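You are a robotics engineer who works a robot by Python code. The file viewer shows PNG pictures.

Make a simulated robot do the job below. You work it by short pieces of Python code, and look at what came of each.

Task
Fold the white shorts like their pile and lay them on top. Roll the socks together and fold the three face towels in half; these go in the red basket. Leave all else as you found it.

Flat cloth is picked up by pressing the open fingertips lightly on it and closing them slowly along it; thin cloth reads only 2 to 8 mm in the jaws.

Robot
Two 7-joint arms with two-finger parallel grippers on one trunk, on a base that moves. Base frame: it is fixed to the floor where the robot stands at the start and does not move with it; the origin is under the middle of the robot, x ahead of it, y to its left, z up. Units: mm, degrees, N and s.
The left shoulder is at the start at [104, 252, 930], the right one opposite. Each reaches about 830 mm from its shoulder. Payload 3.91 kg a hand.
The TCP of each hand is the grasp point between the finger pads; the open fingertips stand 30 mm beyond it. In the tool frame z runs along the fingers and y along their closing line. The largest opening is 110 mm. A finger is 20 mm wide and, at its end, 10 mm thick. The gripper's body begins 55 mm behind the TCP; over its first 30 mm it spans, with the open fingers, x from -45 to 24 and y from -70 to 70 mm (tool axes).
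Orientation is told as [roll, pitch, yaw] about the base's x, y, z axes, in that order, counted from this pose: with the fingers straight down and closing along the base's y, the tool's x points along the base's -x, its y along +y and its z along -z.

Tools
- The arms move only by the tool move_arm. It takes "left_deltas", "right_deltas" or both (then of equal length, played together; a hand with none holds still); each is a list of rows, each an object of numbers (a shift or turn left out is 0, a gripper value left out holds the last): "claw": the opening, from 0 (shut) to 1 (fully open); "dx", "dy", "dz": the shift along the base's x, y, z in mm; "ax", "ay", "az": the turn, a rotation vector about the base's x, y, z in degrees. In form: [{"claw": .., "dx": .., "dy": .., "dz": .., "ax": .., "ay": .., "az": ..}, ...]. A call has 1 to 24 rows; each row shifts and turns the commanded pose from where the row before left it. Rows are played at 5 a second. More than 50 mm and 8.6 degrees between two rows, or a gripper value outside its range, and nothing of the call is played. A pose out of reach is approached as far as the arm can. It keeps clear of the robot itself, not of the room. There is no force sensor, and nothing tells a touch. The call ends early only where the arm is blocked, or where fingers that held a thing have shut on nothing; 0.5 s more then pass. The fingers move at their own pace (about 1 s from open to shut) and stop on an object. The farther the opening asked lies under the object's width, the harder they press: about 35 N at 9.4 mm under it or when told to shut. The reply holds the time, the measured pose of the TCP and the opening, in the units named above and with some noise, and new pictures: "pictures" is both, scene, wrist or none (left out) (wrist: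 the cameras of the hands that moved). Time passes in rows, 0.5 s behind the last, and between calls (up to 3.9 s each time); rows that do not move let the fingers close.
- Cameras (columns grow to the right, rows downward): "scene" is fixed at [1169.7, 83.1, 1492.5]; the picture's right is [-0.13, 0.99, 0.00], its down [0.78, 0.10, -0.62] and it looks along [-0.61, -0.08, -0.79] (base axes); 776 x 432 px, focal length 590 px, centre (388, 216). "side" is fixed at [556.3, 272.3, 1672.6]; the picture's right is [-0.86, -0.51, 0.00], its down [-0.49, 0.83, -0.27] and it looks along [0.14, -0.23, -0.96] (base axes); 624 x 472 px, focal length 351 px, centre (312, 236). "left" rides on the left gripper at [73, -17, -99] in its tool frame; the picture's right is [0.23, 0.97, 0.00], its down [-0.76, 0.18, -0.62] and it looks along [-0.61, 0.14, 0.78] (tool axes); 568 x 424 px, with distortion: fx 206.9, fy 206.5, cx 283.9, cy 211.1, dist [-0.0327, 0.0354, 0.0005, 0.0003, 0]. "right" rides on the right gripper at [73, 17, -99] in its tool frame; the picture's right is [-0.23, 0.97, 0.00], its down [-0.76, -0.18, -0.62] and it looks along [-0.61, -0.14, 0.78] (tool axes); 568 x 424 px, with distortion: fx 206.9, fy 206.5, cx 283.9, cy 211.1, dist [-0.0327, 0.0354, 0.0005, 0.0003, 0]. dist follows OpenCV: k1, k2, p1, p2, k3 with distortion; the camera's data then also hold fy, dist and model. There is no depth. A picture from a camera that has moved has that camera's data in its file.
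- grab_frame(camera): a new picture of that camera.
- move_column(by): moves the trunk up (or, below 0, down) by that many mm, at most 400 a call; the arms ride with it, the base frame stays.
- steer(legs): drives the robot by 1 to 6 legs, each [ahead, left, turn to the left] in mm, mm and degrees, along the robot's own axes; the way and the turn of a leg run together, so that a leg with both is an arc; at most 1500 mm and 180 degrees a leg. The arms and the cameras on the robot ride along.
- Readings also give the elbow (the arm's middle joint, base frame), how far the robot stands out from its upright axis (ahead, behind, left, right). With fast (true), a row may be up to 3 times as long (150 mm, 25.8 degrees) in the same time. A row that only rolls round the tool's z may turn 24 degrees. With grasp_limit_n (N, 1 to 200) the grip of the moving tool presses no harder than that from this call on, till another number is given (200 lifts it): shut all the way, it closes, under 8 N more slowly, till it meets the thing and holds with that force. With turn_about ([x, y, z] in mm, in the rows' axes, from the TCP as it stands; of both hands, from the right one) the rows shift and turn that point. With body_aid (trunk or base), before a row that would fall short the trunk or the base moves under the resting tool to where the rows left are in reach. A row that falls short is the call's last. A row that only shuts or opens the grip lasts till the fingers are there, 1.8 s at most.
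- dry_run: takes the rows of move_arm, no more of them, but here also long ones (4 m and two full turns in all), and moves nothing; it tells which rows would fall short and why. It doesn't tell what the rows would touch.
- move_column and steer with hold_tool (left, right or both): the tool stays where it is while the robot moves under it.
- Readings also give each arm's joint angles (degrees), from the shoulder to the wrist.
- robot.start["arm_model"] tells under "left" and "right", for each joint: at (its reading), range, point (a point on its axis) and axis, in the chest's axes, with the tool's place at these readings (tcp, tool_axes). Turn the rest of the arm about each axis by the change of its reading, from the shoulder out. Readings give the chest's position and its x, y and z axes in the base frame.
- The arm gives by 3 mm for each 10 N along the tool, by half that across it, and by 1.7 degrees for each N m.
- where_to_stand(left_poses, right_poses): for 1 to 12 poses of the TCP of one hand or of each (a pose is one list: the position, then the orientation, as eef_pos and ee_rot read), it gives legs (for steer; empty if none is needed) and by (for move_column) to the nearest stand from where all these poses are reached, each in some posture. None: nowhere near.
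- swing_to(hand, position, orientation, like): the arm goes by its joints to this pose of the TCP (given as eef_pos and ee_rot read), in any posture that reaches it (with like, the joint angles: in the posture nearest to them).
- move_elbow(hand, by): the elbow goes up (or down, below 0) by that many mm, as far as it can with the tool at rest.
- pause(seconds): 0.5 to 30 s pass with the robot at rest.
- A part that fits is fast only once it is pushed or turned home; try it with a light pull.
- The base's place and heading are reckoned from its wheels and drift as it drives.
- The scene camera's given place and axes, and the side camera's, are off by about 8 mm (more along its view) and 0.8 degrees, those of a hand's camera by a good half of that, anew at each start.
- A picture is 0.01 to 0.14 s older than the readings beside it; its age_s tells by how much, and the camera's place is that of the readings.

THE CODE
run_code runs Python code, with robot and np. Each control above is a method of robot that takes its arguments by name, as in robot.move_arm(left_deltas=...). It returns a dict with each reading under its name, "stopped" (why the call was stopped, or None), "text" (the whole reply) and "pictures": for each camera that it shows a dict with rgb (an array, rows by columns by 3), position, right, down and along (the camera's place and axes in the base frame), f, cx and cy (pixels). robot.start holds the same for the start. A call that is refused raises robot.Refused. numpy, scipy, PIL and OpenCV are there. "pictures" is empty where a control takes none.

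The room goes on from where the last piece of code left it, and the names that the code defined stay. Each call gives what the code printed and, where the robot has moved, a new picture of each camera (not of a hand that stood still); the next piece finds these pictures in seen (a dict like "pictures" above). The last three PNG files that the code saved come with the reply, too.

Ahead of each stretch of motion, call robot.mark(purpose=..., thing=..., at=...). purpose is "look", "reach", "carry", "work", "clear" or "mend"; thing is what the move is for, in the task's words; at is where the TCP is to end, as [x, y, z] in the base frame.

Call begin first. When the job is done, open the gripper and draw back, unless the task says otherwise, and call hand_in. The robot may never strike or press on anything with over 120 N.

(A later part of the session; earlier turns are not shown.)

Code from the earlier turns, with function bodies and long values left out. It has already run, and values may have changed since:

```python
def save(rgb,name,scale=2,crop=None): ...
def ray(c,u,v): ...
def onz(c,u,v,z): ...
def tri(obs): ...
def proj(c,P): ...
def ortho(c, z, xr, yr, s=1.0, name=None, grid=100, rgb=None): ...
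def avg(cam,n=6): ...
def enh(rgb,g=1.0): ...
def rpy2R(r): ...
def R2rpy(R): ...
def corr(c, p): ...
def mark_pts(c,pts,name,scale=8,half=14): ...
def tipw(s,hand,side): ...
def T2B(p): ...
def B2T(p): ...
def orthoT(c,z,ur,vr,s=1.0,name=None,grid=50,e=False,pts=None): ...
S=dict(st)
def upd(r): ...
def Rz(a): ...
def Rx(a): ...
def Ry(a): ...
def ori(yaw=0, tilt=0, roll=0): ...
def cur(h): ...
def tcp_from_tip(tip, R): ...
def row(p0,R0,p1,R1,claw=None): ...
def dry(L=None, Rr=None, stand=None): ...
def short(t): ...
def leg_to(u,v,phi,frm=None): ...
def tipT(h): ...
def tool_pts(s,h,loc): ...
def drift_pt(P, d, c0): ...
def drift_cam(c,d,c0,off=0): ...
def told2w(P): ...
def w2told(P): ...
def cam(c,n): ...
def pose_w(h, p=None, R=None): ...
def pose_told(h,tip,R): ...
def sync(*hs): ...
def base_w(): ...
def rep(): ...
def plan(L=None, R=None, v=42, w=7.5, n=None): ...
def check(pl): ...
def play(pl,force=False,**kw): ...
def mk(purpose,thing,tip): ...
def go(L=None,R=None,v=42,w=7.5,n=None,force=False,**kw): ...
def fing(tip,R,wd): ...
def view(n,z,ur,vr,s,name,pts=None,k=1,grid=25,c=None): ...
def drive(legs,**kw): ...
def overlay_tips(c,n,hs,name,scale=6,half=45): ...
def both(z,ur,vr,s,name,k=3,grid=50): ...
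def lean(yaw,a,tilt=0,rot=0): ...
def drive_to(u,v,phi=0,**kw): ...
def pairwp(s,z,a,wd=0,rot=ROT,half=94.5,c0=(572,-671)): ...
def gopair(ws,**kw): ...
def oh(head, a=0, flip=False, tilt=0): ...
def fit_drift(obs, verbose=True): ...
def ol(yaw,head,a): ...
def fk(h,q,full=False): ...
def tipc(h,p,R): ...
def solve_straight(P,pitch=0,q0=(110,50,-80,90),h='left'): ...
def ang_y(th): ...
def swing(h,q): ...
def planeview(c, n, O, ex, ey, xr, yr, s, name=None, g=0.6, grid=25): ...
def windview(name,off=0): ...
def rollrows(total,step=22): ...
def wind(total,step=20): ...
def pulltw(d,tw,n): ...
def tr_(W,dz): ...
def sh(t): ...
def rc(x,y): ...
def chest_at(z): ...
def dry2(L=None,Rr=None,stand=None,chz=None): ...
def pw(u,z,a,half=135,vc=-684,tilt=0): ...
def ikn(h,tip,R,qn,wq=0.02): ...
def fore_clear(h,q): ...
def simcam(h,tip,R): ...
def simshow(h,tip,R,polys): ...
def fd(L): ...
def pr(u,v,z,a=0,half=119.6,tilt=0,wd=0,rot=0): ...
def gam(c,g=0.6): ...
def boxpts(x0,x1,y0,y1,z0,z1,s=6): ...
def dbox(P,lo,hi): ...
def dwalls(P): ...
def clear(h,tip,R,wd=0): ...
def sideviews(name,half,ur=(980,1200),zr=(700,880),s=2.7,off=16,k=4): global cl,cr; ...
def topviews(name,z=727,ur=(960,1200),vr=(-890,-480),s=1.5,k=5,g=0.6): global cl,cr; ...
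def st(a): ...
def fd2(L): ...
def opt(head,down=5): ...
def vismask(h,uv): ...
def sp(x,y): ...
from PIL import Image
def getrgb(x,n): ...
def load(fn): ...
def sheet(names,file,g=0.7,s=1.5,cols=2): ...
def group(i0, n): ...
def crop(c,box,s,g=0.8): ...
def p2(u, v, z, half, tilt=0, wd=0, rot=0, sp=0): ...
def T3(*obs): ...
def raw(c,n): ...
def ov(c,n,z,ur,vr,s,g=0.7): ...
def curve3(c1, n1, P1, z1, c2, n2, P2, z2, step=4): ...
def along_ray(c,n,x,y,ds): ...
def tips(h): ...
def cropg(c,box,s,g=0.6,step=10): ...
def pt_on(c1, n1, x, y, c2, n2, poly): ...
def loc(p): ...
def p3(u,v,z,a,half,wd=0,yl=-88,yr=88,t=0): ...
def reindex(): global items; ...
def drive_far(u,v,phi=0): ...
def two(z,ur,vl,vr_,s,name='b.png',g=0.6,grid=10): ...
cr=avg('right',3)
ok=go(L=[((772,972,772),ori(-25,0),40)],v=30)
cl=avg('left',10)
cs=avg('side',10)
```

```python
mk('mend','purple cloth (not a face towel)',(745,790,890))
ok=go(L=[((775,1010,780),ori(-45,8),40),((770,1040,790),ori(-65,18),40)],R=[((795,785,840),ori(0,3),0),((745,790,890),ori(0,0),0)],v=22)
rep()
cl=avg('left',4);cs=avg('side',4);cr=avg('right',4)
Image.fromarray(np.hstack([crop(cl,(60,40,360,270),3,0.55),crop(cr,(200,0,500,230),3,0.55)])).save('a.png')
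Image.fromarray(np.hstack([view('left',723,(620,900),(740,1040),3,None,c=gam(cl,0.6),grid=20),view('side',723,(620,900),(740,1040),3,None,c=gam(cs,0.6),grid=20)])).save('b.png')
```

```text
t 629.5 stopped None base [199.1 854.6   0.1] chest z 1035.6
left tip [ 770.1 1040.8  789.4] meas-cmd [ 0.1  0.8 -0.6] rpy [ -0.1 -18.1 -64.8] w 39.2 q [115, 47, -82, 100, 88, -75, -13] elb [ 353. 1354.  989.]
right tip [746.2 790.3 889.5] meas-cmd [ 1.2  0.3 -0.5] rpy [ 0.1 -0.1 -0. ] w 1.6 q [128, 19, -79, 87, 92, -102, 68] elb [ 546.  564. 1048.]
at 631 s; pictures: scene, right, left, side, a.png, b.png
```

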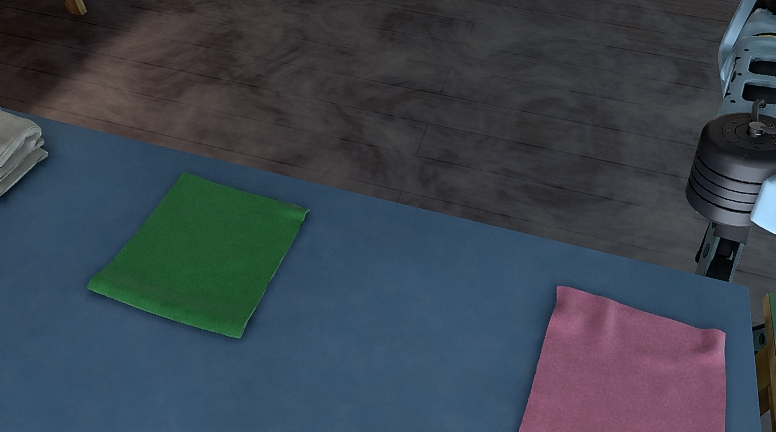

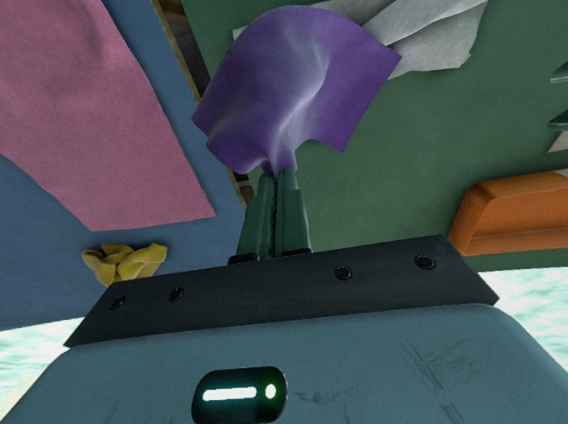

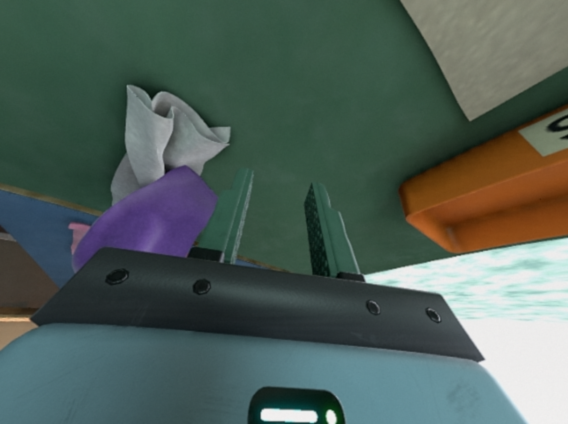

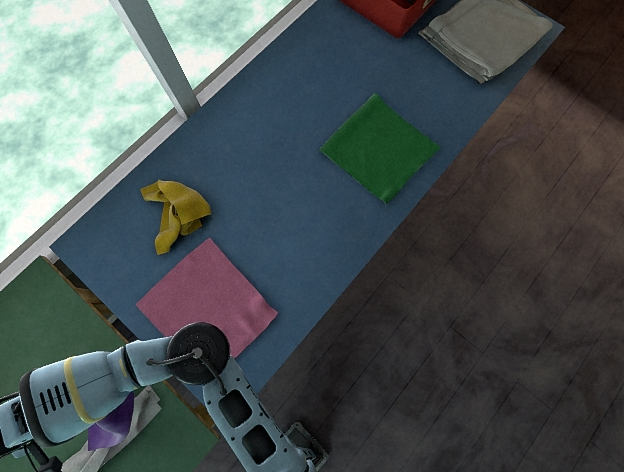

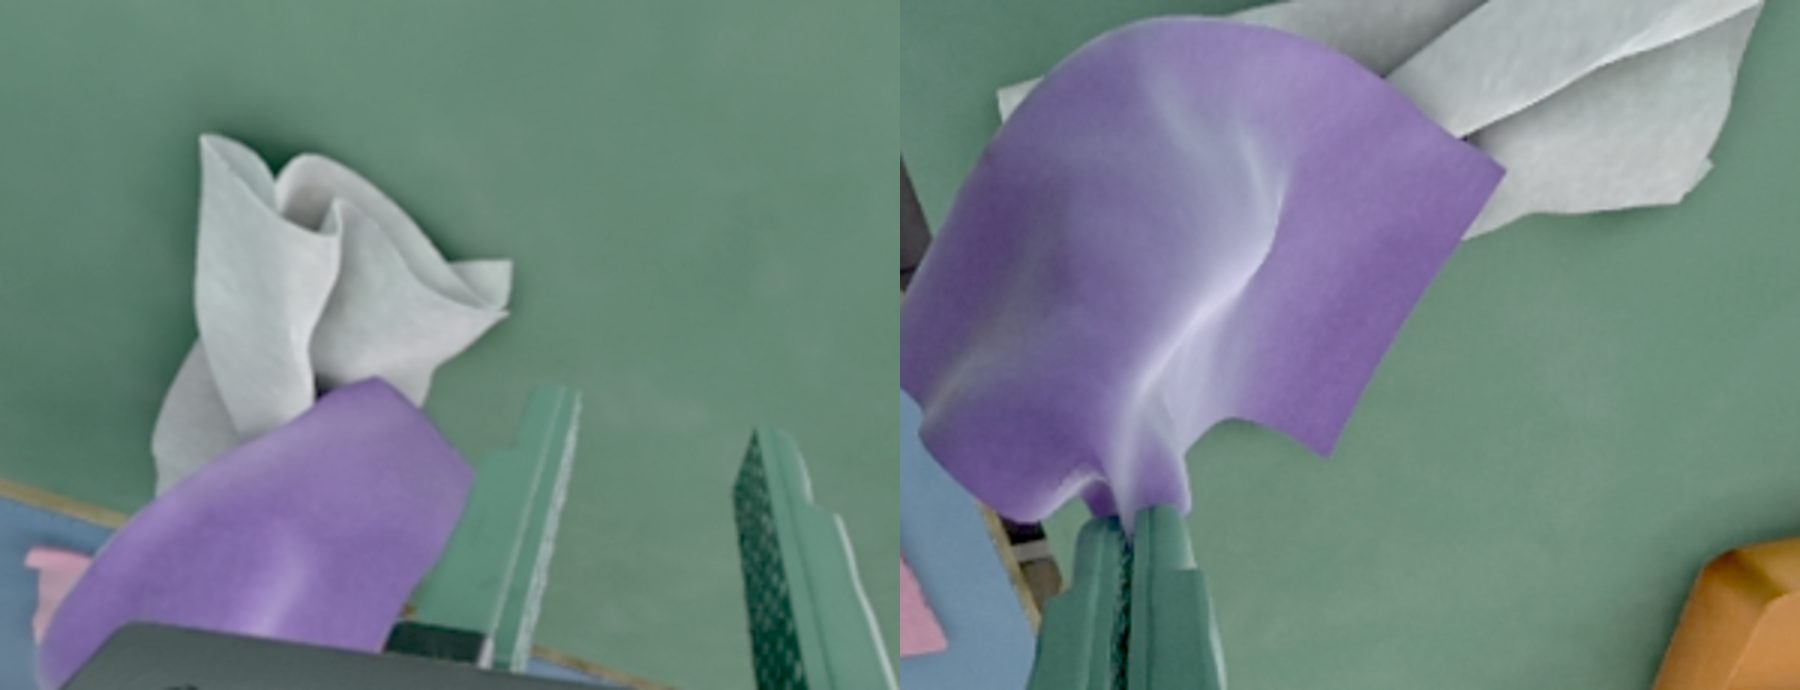

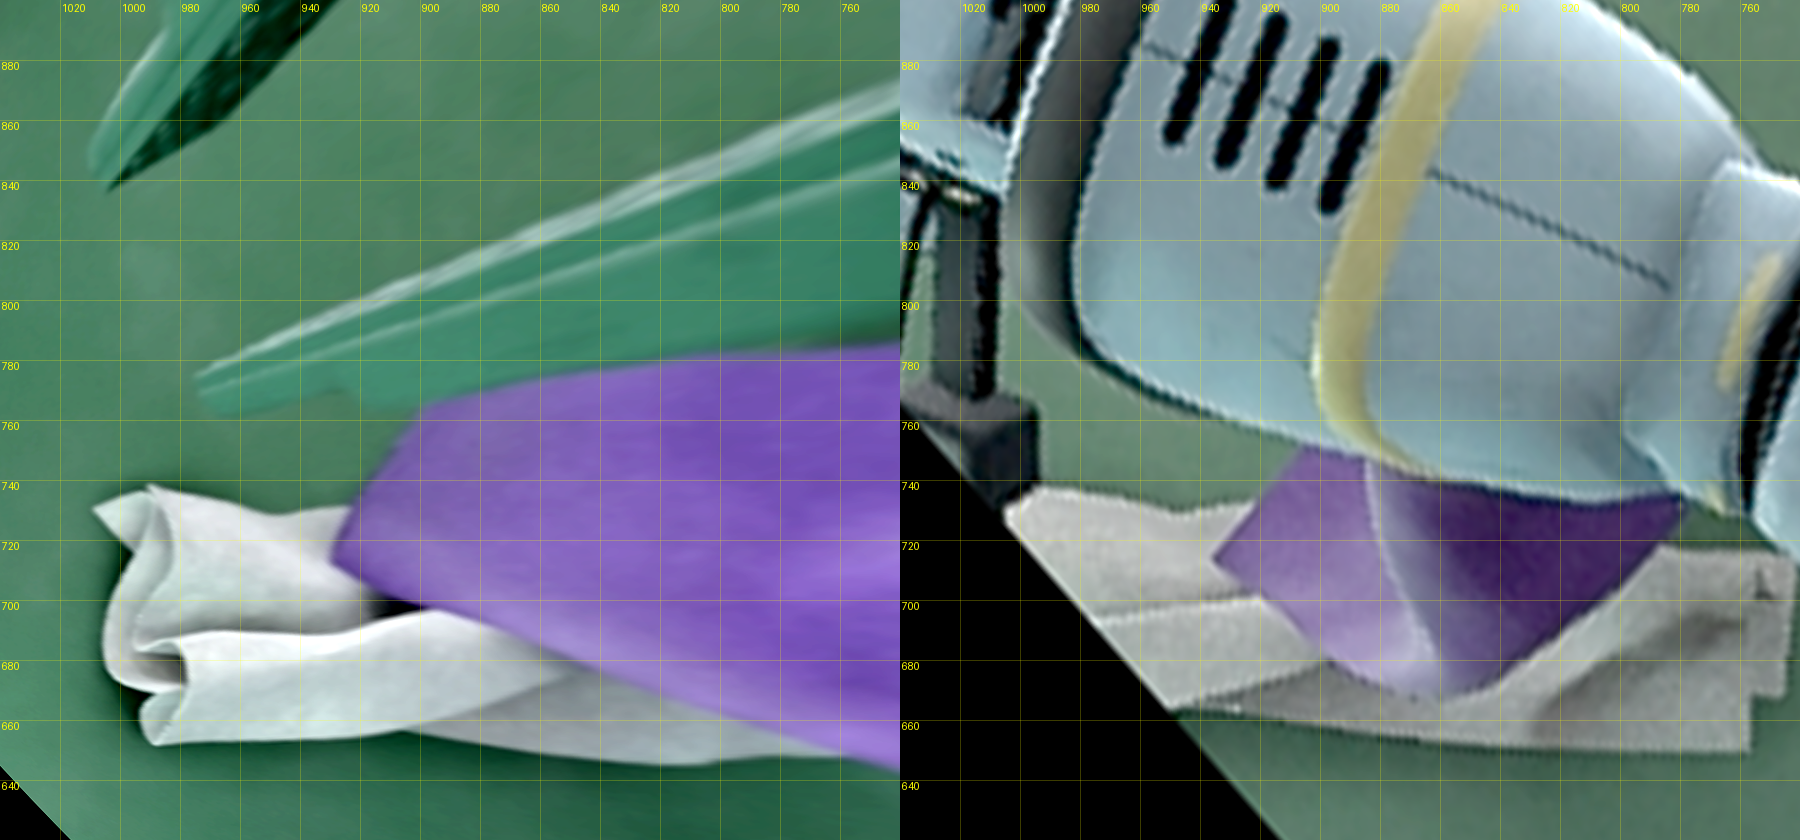

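```python
import inspect
rep()
```

```text
t 629.5 stopped None base [199.1 854.6   0.1] chest z 1035.6
left tip [ 770.1 1040.8  789.4] meas-cmd [ 0.1  0.8 -0.6] rpy [ -0.1 -18.1 -64.8] w 39.2 q [115, 47, -82, 100, 88, -75, -13] elb [ 353. 1354.  989.]
right tip [746.2 790.3 889.5] meas-cmd [ 1.2  0.3 -0.5] rpy [ 0.1 -0.1 -0. ] w 1.6 q [128, 19, -79, 87, 92, -102, 68] elb [ 546.  564. 1048.]
at 631 s; pictures: none, as the robot has not moved
```

```python
both(722,(480,1150),(680,1120),1.2,'a.png')
cl=avg('left',4);cr=avg('right',4)
Image.fromarray(np.hstack([gam(cl,0.7)['rgb'],gam(cr,0.7)['rgb']])).resize((1704,636),Image.LANCZOS).save('w.png')
cs=avg('side',4);cc=avg('scene',4)
Image.fromarray(np.hstack([np.array(Image.fromarray(cs['rgb']).resize((936,708))),np.array(Image.fromarray(cc['rgb']).resize((1272,708)))])).save('s.png')
```

```text
at 631 s; pictures: a.png, w.png
```

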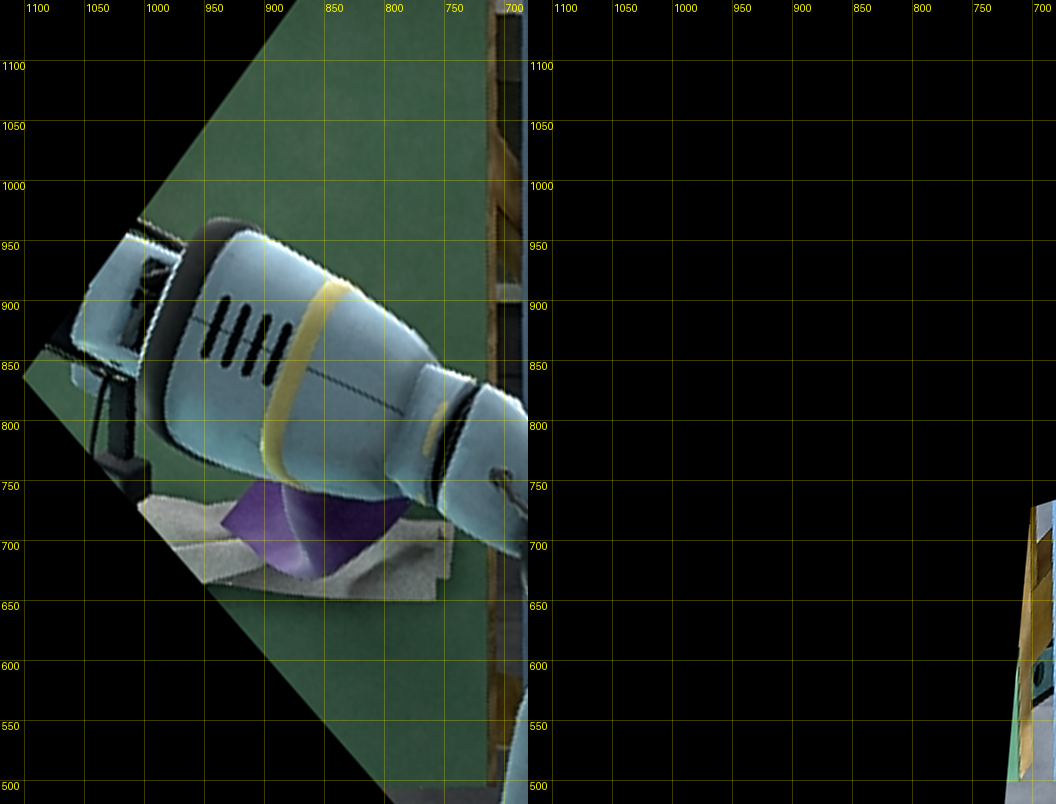

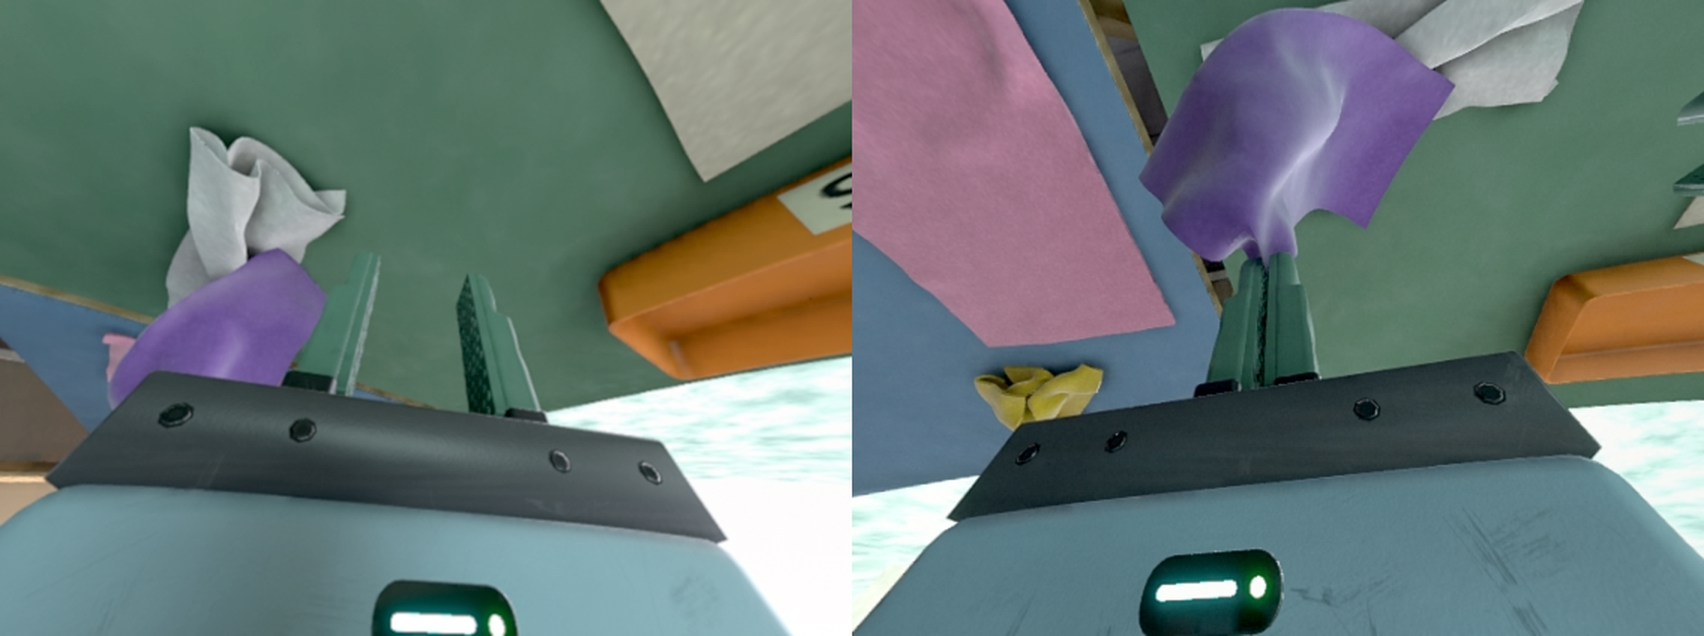

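```python
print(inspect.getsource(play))
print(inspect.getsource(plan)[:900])
Lw=[((765,1045,835),ori(-78,38),36),((750,1040,870),ori(-90,60),34)]
Rw=[((738,825,990),ori(0,0),0),((735,845,1078),ori(0,0),0)]
print(check(plan(Lw,Rw,42,7.5,None)))
print(S['chest position'],S['chest axes'])
```

```text
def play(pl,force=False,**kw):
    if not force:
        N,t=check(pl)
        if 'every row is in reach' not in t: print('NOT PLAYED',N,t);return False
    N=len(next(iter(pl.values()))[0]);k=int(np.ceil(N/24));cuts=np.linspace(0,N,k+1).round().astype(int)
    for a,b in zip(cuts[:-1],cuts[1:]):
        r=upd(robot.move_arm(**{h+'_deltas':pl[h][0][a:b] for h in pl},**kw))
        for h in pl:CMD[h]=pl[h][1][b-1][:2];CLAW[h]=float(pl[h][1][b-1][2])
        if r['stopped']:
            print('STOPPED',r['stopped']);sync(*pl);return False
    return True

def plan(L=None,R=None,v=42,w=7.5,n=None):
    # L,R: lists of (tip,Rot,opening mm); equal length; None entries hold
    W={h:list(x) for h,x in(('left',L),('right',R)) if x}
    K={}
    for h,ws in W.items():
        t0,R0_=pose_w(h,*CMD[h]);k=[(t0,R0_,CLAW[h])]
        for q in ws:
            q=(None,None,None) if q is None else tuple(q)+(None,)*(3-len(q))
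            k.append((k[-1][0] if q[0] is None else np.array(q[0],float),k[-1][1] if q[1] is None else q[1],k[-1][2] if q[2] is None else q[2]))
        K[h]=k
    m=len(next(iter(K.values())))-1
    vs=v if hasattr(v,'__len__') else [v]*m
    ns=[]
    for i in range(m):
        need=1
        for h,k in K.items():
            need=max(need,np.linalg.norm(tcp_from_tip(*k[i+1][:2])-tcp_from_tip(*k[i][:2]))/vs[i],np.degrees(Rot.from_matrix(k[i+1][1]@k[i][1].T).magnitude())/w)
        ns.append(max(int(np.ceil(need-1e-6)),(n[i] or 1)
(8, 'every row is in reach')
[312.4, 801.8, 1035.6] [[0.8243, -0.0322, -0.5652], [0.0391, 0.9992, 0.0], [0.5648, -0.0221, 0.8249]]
at 631 s; pictures: scene, side
```

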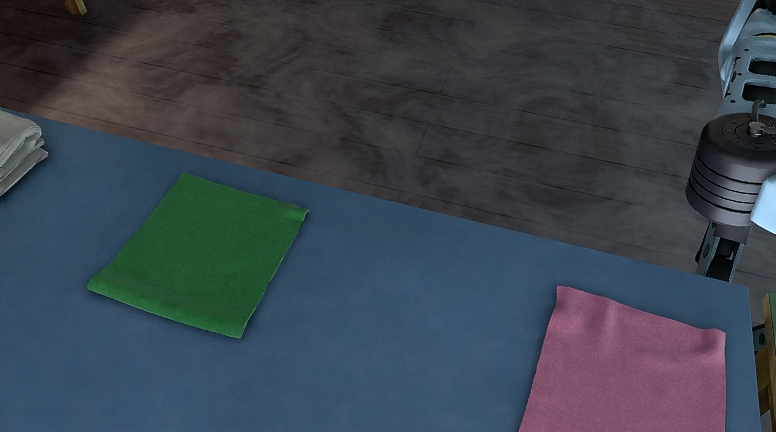

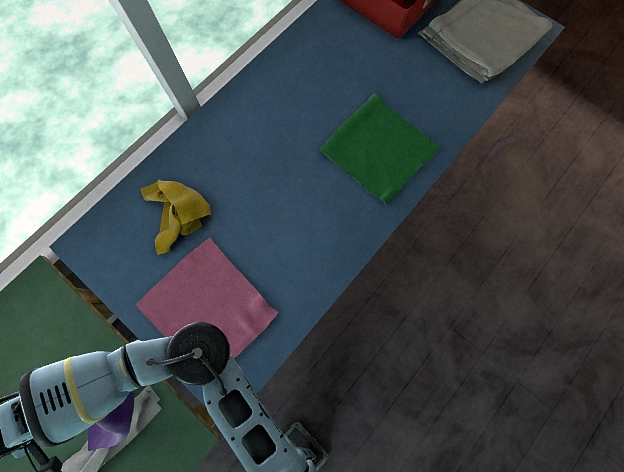

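```python
mk('mend','purple cloth: lift it by its corner so it falls open',(735,845,1078))
go(L=Lw,R=Rw,v=34)
rep()
cl=avg('left',4);cr=avg('right',4)
Image.fromarray(np.hstack([gam(cl,0.7)['rgb'],gam(cr,0.7)['rgb']])).resize((1704,636),Image.LANCZOS).save('w.png')
```

```text
t 632.7 stopped None base [199.2 854.6   0.1] chest z 1035.3
left tip [ 750.5 1041.2  869.8] meas-cmd [ 0.5  1.2 -0.2] rpy [  0.1 -60.2 -90. ] w 33.2 q [99, 57, -61, 93, 130, -67, -66] elb [ 292. 1386.  950.]
right tip [ 735.4  845.5 1077.6] meas-cmd [ 0.4  0.5 -0.4] rpy [0.  0.  0.2] w 1.6 q [152, 4, -82, 61, 110, -111, 62] elb [ 505.  645. 1181.]
at 634 s; pictures: scene, right, left, side, w.png
```

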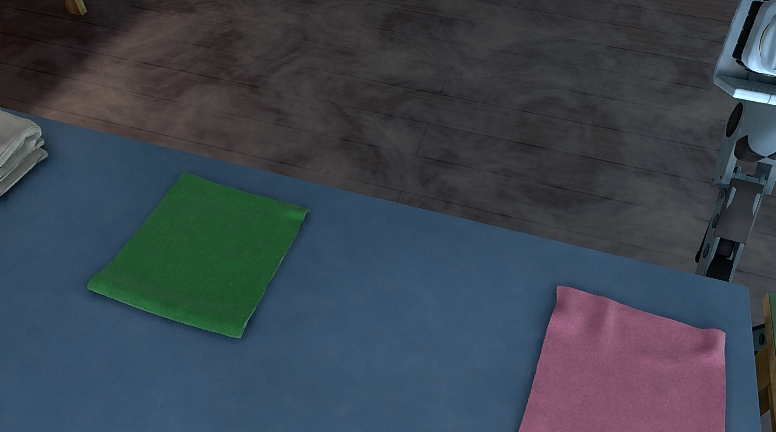

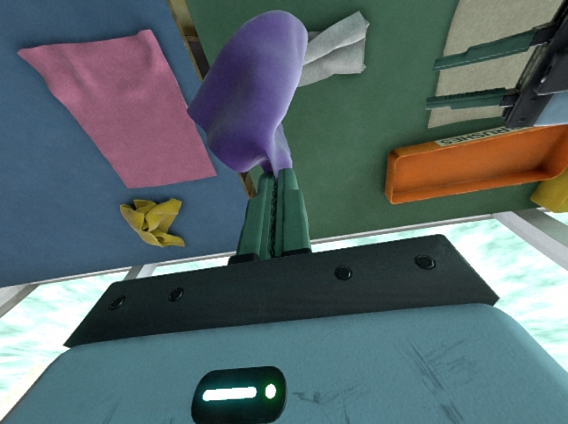

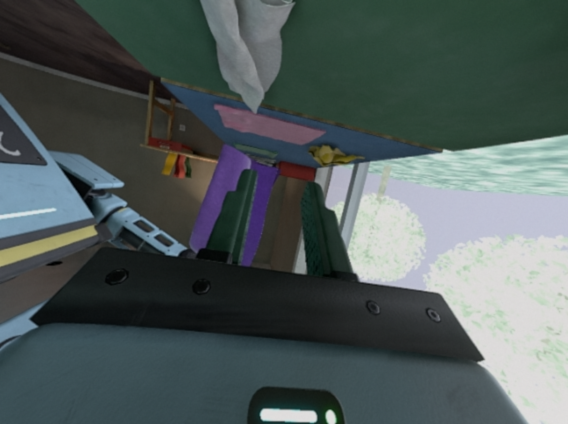

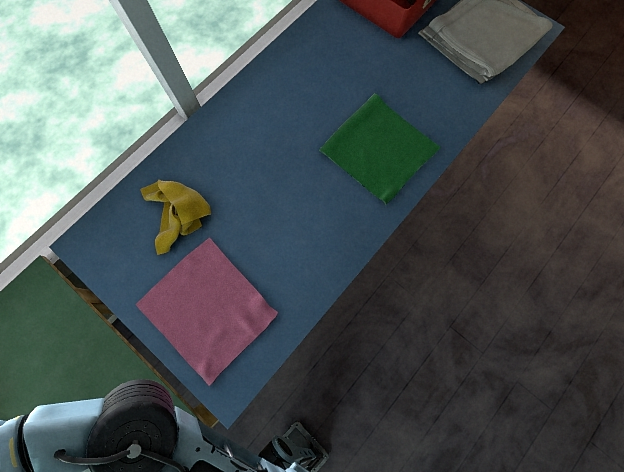

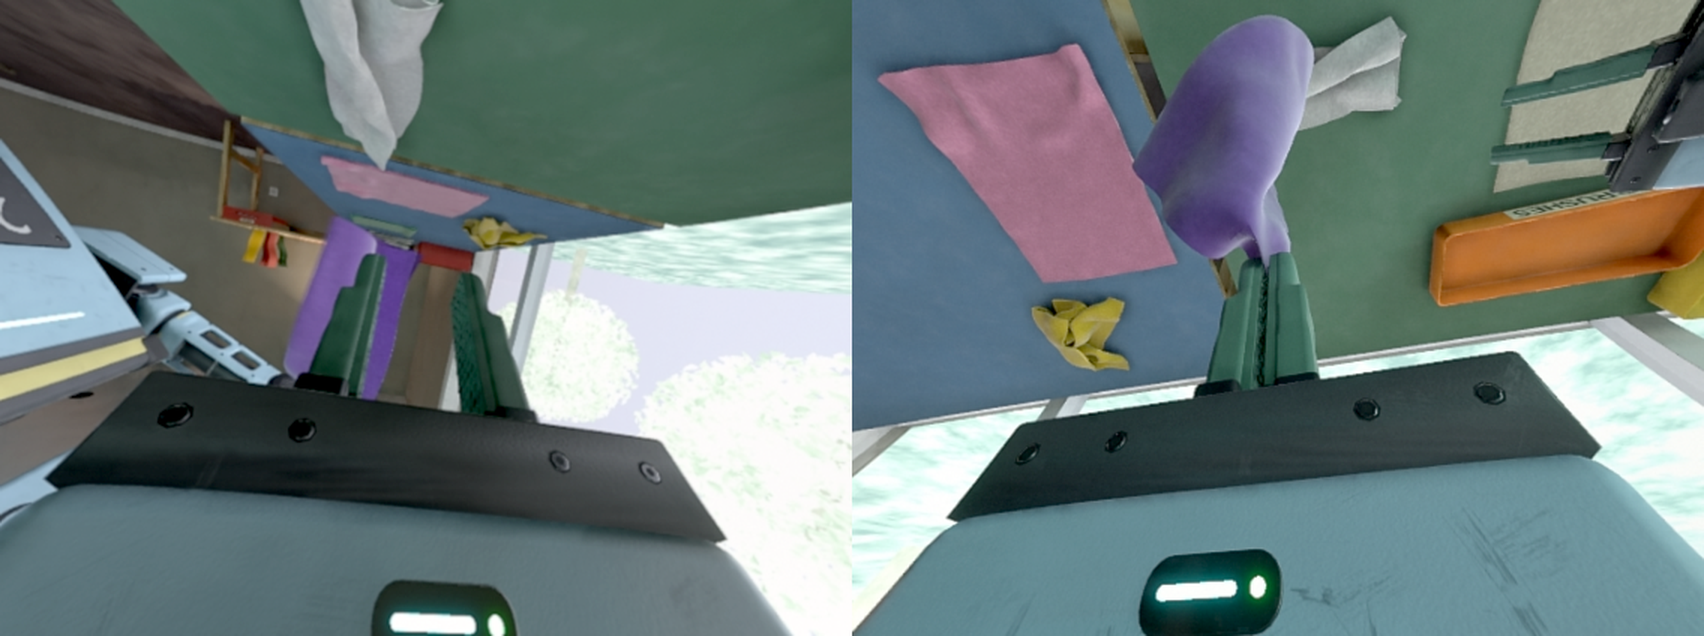

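```python
cl=avg('left',8);cr=avg('right',8)
A1=cropg(cl,(170,125,310,285),6,g=0.6);A2=cropg(cr,(170,0,330,190),5,g=0.6)
H=max(A1.shape[0],A2.shape[0]);P=lambda a:np.pad(a,((0,H-a.shape[0]),(0,0),(0,0)))
Image.fromarray(np.hstack([P(A1),P(A2)])).save('w.png')
G=pose_w('right')[0]
for n,c in(('left',cl),('right',cr)): print(n,B2T(cam(c,n)['position']).round())
for z in(1078,1000,900,850,800,750): print(z,proj(cam(cl,'left'),T2B(np.array([735,845,z],float))).round(),proj(cam(cr,'right'),T2B(np.array([735,845,z],float))).round())
```

```text
left [ 736. 1187.  872.]
right [ 664.  866. 1203.]
1078 [238. 291.] [278. 183.]
1000 [246. 249.] [280. 142.]
900 [256. 192.] [281. 116.]
850 [262. 161.] [282. 108.]
800 [268. 130.] [282. 102.]
750 [274.  97.] [283.  96.]
at 634 s; pictures: w.png
```

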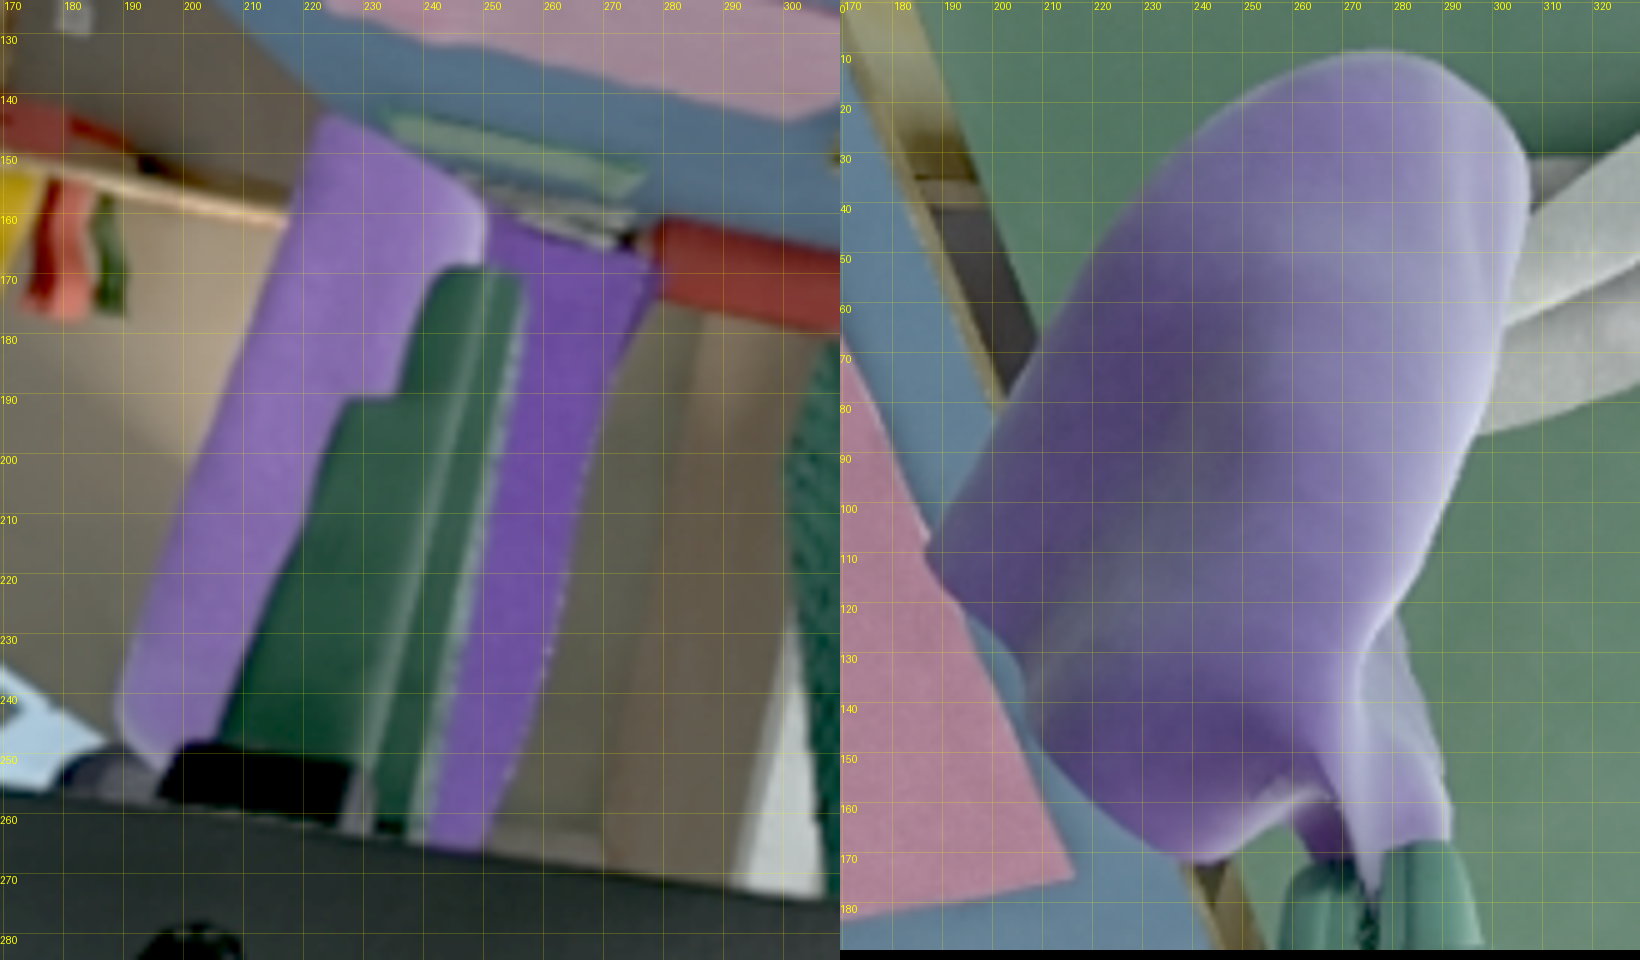

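```python
cl0,cr0=cl,cr
def epi(c1,n1,x,y,c2,n2,ds):
    o,d=ray(cam(c1,n1),x,y)
    for t in ds:
        X=o+d*t;print('  ',t,B2T(X).round(),'dG',round(np.linalg.norm(B2T(X)-G)),proj(cam(c2,n2),X).round())
for p in[(279,167),(250,160),(222,143),(188,243)]:
    print('L',p);epi(cl,'left',*p,cr,'right',[290,320,350,380,410,440])
for p in[(187,110),(272,10),(308,38),(240,172),(206,142)]:
    print('R',p);epi(cr,'right',*p,cl,'left',[160,190,220,250,290,330])
```

```text
L (279, 167)
   290 [759. 898. 856.] dG 229 [318. 117.]
   320 [762. 868. 854.] dG 226 [300. 123.]
   350 [764. 838. 853.] dG 227 [282. 128.]
   380 [766. 808. 851.] dG 232 [265. 133.]
   410 [769. 779. 849.] dG 240 [249. 138.]
   440 [771. 749. 848.] dG 252 [233. 143.]
L (250, 160)
   290 [719. 898. 855.] dG 229 [314.  89.]
   320 [717. 868. 853.] dG 226 [294.  92.]
   350 [715. 838. 851.] dG 227 [274.  96.]
   380 [714. 808. 850.] dG 232 [255.  99.]
   410 [712. 778. 848.] dG 241 [237. 102.]
   440 [710. 748. 846.] dG 252 [219. 106.]
L (222, 143)
   290 [681. 904. 842.] dG 249 [314.  55.]
   320 [675. 874. 839.] dG 248 [293.  56.]
   350 [669. 845. 835.] dG 251 [272.  57.]
   380 [663. 816. 832.] dG 258 [251.  57.]
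   410 [658. 787. 829.] dG 267 [231.  58.]
   440 [652. 757. 826.] dG 280 [211.  59.]
L (188, 243)
   290 [663. 925. 974.] dG 150 [355.  25.]
   320 [655. 898. 984.] dG 134 [323.  22.]
   350 [647. 871. 995.] dG 124 [287.  18.]
   380 [ 640.  844. 1005.] dG 120 [246.  13.]
   410 [ 632.  817. 1016.] dG 124 [200.   6.]
   440 [ 624.  790. 1026.] dG 135 [144.  -4.]
R (187, 110)
   160 [ 680.  798. 1059.] dG 75 [214. 265.]
   190 [ 683.  785. 1032.] dG 92 [219. 250.]
   220 [ 686.  772. 1005.] dG 114 [224. 235.]
   250 [689. 759. 978.] dG 139 [228. 222.]
   290 [694. 742. 943.] dG 175 [234. 204.]
   330 [698. 725. 907.] dG 213 [240. 187.]
R (272, 10)
   160 [ 646.  862. 1044.] dG 97 [185. 270.]
   190 [ 643.  862. 1014.] dG 113 [186. 252.]
   220 [640. 861. 984.] dG 134 [186. 234.]
   250 [637. 860. 954.] dG 158 [187. 215.]
   290 [633. 859. 915.] dG 193 [188. 189.]
   330 [628. 859. 875.] dG 230 [188. 162.]
R (308, 38)
   160 [ 662.  880. 1044.] dG 88 [192. 277.]
   190 [ 662.  883. 1014.] dG 104 [194. 259.]
   220 [662. 886. 984.] dG 126 [196. 241.]
   250 [662. 888. 954.] dG 150 [198. 221.]
   290 [661. 892. 914.] dG 185 [201. 194.]
   330 [661. 895. 874.] dG 222 [204. 165.]
R (240, 172)
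   160 [ 727.  817. 1065.] dG 32 [237. 276.]
   190 [ 739.  808. 1039.] dG 54 [246. 262.]
   220 [ 751.  799. 1013.] dG 81 [255. 248.]
   250 [763. 790. 987.] dG 110 [263. 236.]
   290 [779. 778. 952.] dG 149 [274. 219.]
   330 [795. 766. 918.] dG 189 [285. 203.]
R (206, 142)
   160 [ 701.  801. 1062.] dG 58 [225. 269.]
   190 [ 709.  789. 1035.] dG 75 [231. 254.]
   220 [ 716.  777. 1009.] dG 99 [238. 240.]
   250 [723. 765. 982.] dG 126 [244. 227.]
   290 [732. 749. 947.] dG 163 [252. 210.]
   330 [742. 732. 912.] dG 201 [260. 194.]
at 634 s; pictures: none, as the robot has not moved
```

```python
Lw=[((745,965,888),ori(-90,60),40)]
Rw=[((735,845,1078),ori(105,0),0)]
print(check(plan(Lw,Rw,42,7.5,None)))
mk('mend','purple cloth: turn its free corner to the left hand',(745,965,888))
go(L=Lw,R=Rw,v=34)
rep()
cl=avg('left',8);cr=avg('right',8)
Image.fromarray(np.hstack([gam(cl,0.7)['rgb'],gam(cr,0.7)['rgb']])).resize((1704,636),Image.LANCZOS).save('w.png')
Image.fromarray(cropg(cl,(190,70,370,280),5,g=0.6)).save('a.png')
```

```text
(14, 'every row is in reach')
t 637.5 stopped None base [199.1 854.6   0.1] chest z 1035.9
left tip [744.7 966.3 887.8] meas-cmd [-0.3  1.3 -0.2] rpy [ -0.1 -60.1 -89.9] w 39.2 q [103, 51, -65, 99, 125, -60, -55] elb [ 325. 1367.  954.]
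right tip [ 735.7  845.3 1077.6] meas-cmd [ 0.7  0.3 -0.4] rpy [  0.    0.  105.1] w 1.6 q [150, 4, -80, 61, 108, -112, -42] elb [ 508.  646. 1175.]
at 639 s; pictures: scene, right, left, side, w.png, a.png
```

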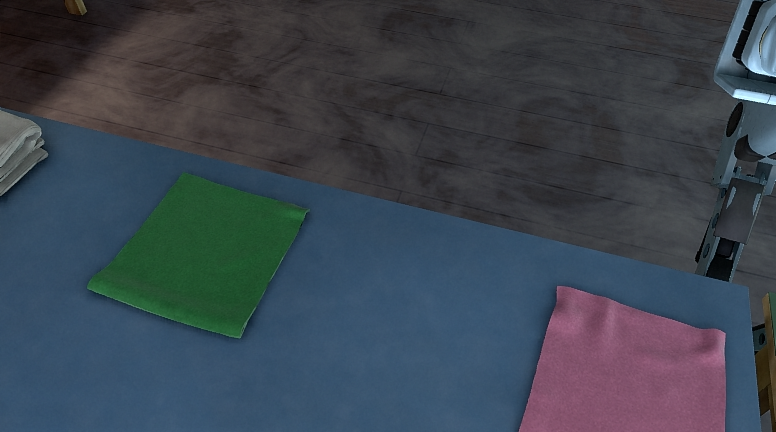

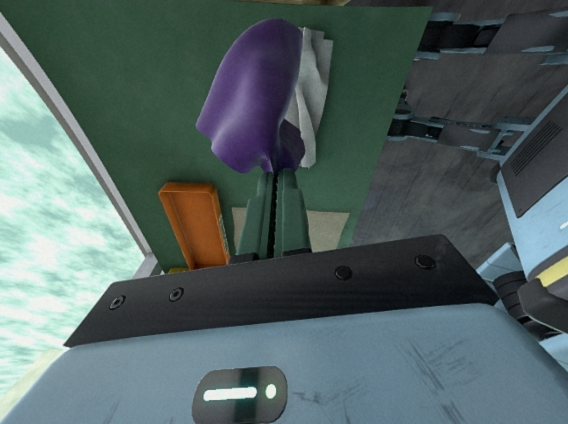

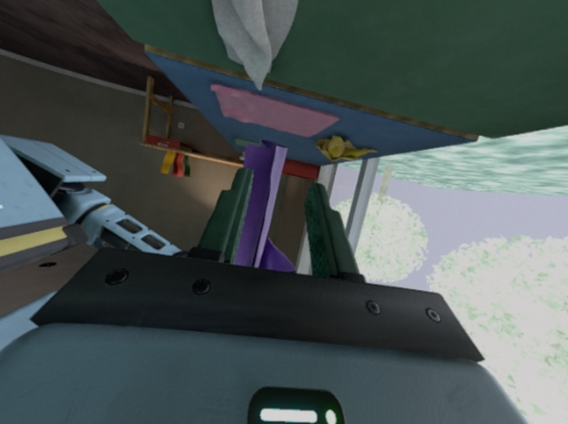

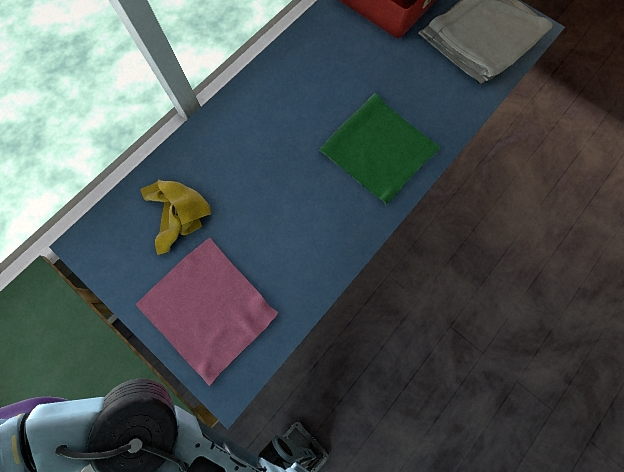

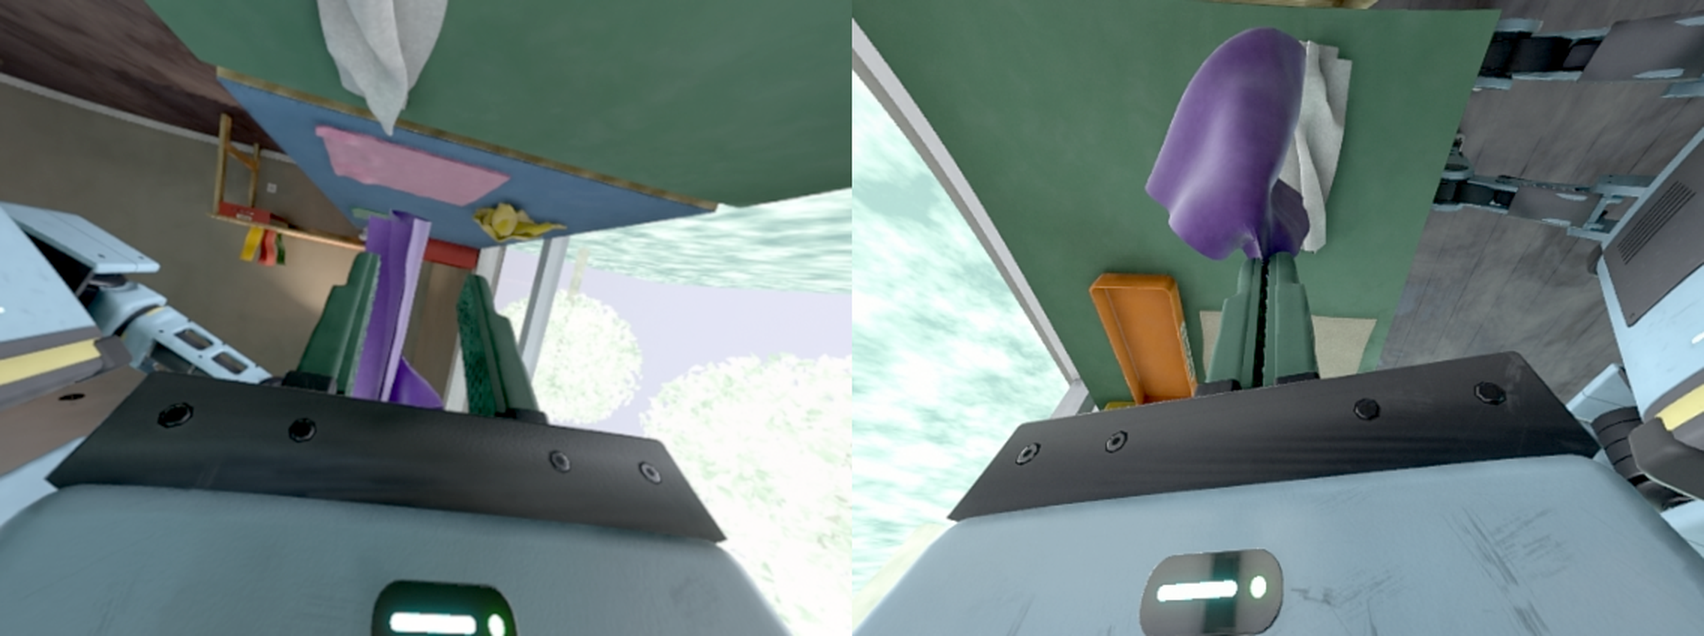

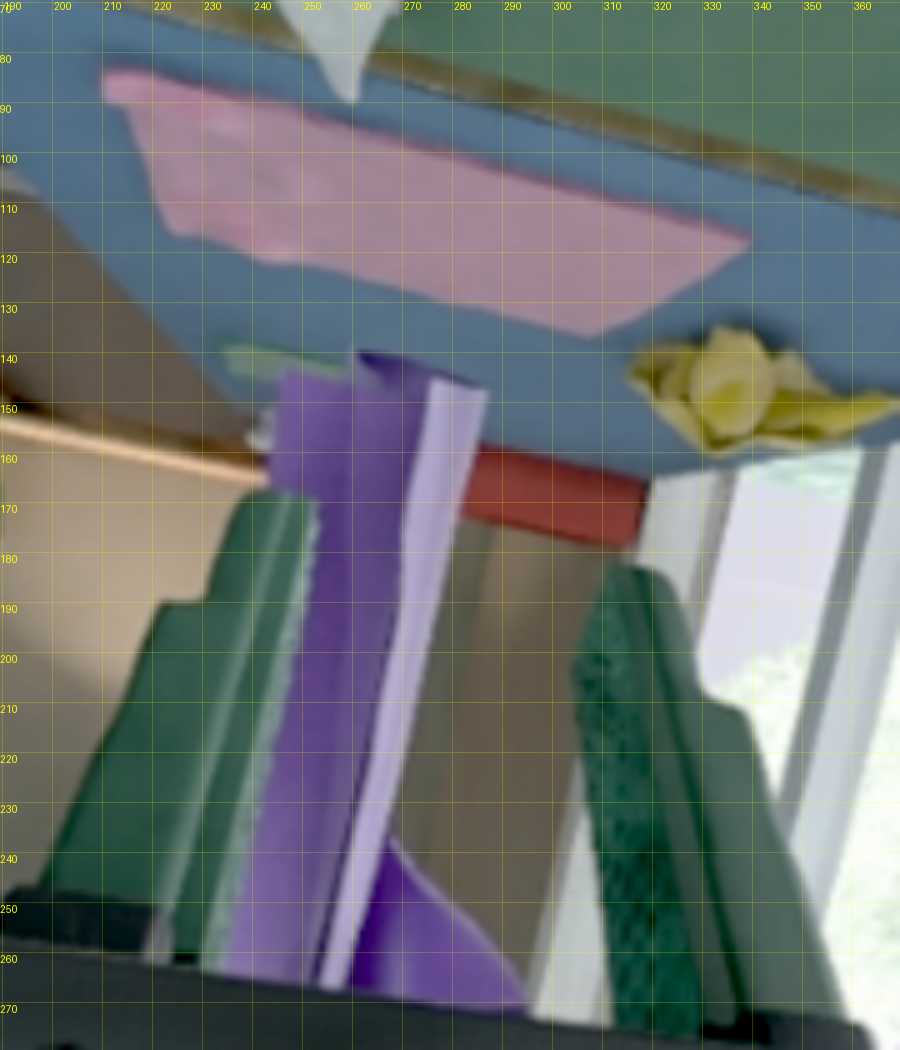

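```python
cl=avg('left',12);cr=avg('right',12)
A1=cropg(cl,(225,125,305,280),7,g=0.8);A2=cropg(cr,(240,90,330,190),10,g=0.5)
H=max(A1.shape[0],A2.shape[0]);P=lambda a:np.pad(a,((0,H-a.shape[0]),(0,0),(0,0)))
Image.fromarray(np.hstack([P(A1),P(A2)])).save('w.png')
G=pose_w('right')[0]
for p in[(246,143),(261,140),(276,145),(287,148),(267,237)]:
    print('L',p);epi(cl,'left',*p,cr,'right',[190,220,250,280,310,340])
```

```text
L (246, 143)
   190 [714. 924. 865.] dG 228 [293. 159.]
   220 [711. 894. 861.] dG 223 [296. 141.]
   250 [708. 865. 857.] dG 223 [299. 122.]
   280 [705. 835. 854.] dG 226 [302. 101.]
   310 [703. 806. 850.] dG 234 [305.  78.]
   340 [700. 776. 846.] dG 245 [309.  52.]
L (261, 140)
   190 [726. 924. 860.] dG 232 [286. 157.]
   220 [725. 894. 855.] dG 228 [287. 140.]
   250 [724. 865. 851.] dG 228 [289. 121.]
   280 [723. 835. 846.] dG 232 [290. 100.]
   310 [722. 806. 841.] dG 240 [291.  77.]
   340 [722. 776. 836.] dG 252 [293.  52.]
L (276, 145)
   190 [739. 924. 861.] dG 230 [278. 157.]
   220 [740. 894. 857.] dG 226 [278. 140.]
   250 [742. 865. 852.] dG 226 [278. 120.]
   280 [743. 835. 848.] dG 230 [277.  99.]
   310 [744. 806. 843.] dG 238 [276.  76.]
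   340 [746. 776. 839.] dG 249 [276.  51.]
L (287, 148)
   190 [749. 925. 862.] dG 230 [273. 157.]
   220 [752. 895. 857.] dG 226 [271. 140.]
   250 [755. 866. 853.] dG 227 [269. 121.]
   280 [758. 836. 848.] dG 231 [268. 100.]
   310 [761. 807. 844.] dG 238 [265.  77.]
   340 [764. 777. 839.] dG 249 [263.  51.]
L (267, 237)
   190 [747. 930. 943.] dG 159 [272. 184.]
   220 [749. 901. 952.] dG 139 [269. 169.]
   250 [752. 872. 960.] dG 122 [267. 151.]
   280 [754. 844. 968.] dG 111 [263. 129.]
   310 [757. 815. 977.] dG 108 [259. 102.]
   340 [760. 786. 985.] dG 112 [254.  68.]
at 639 s; pictures: w.png
```

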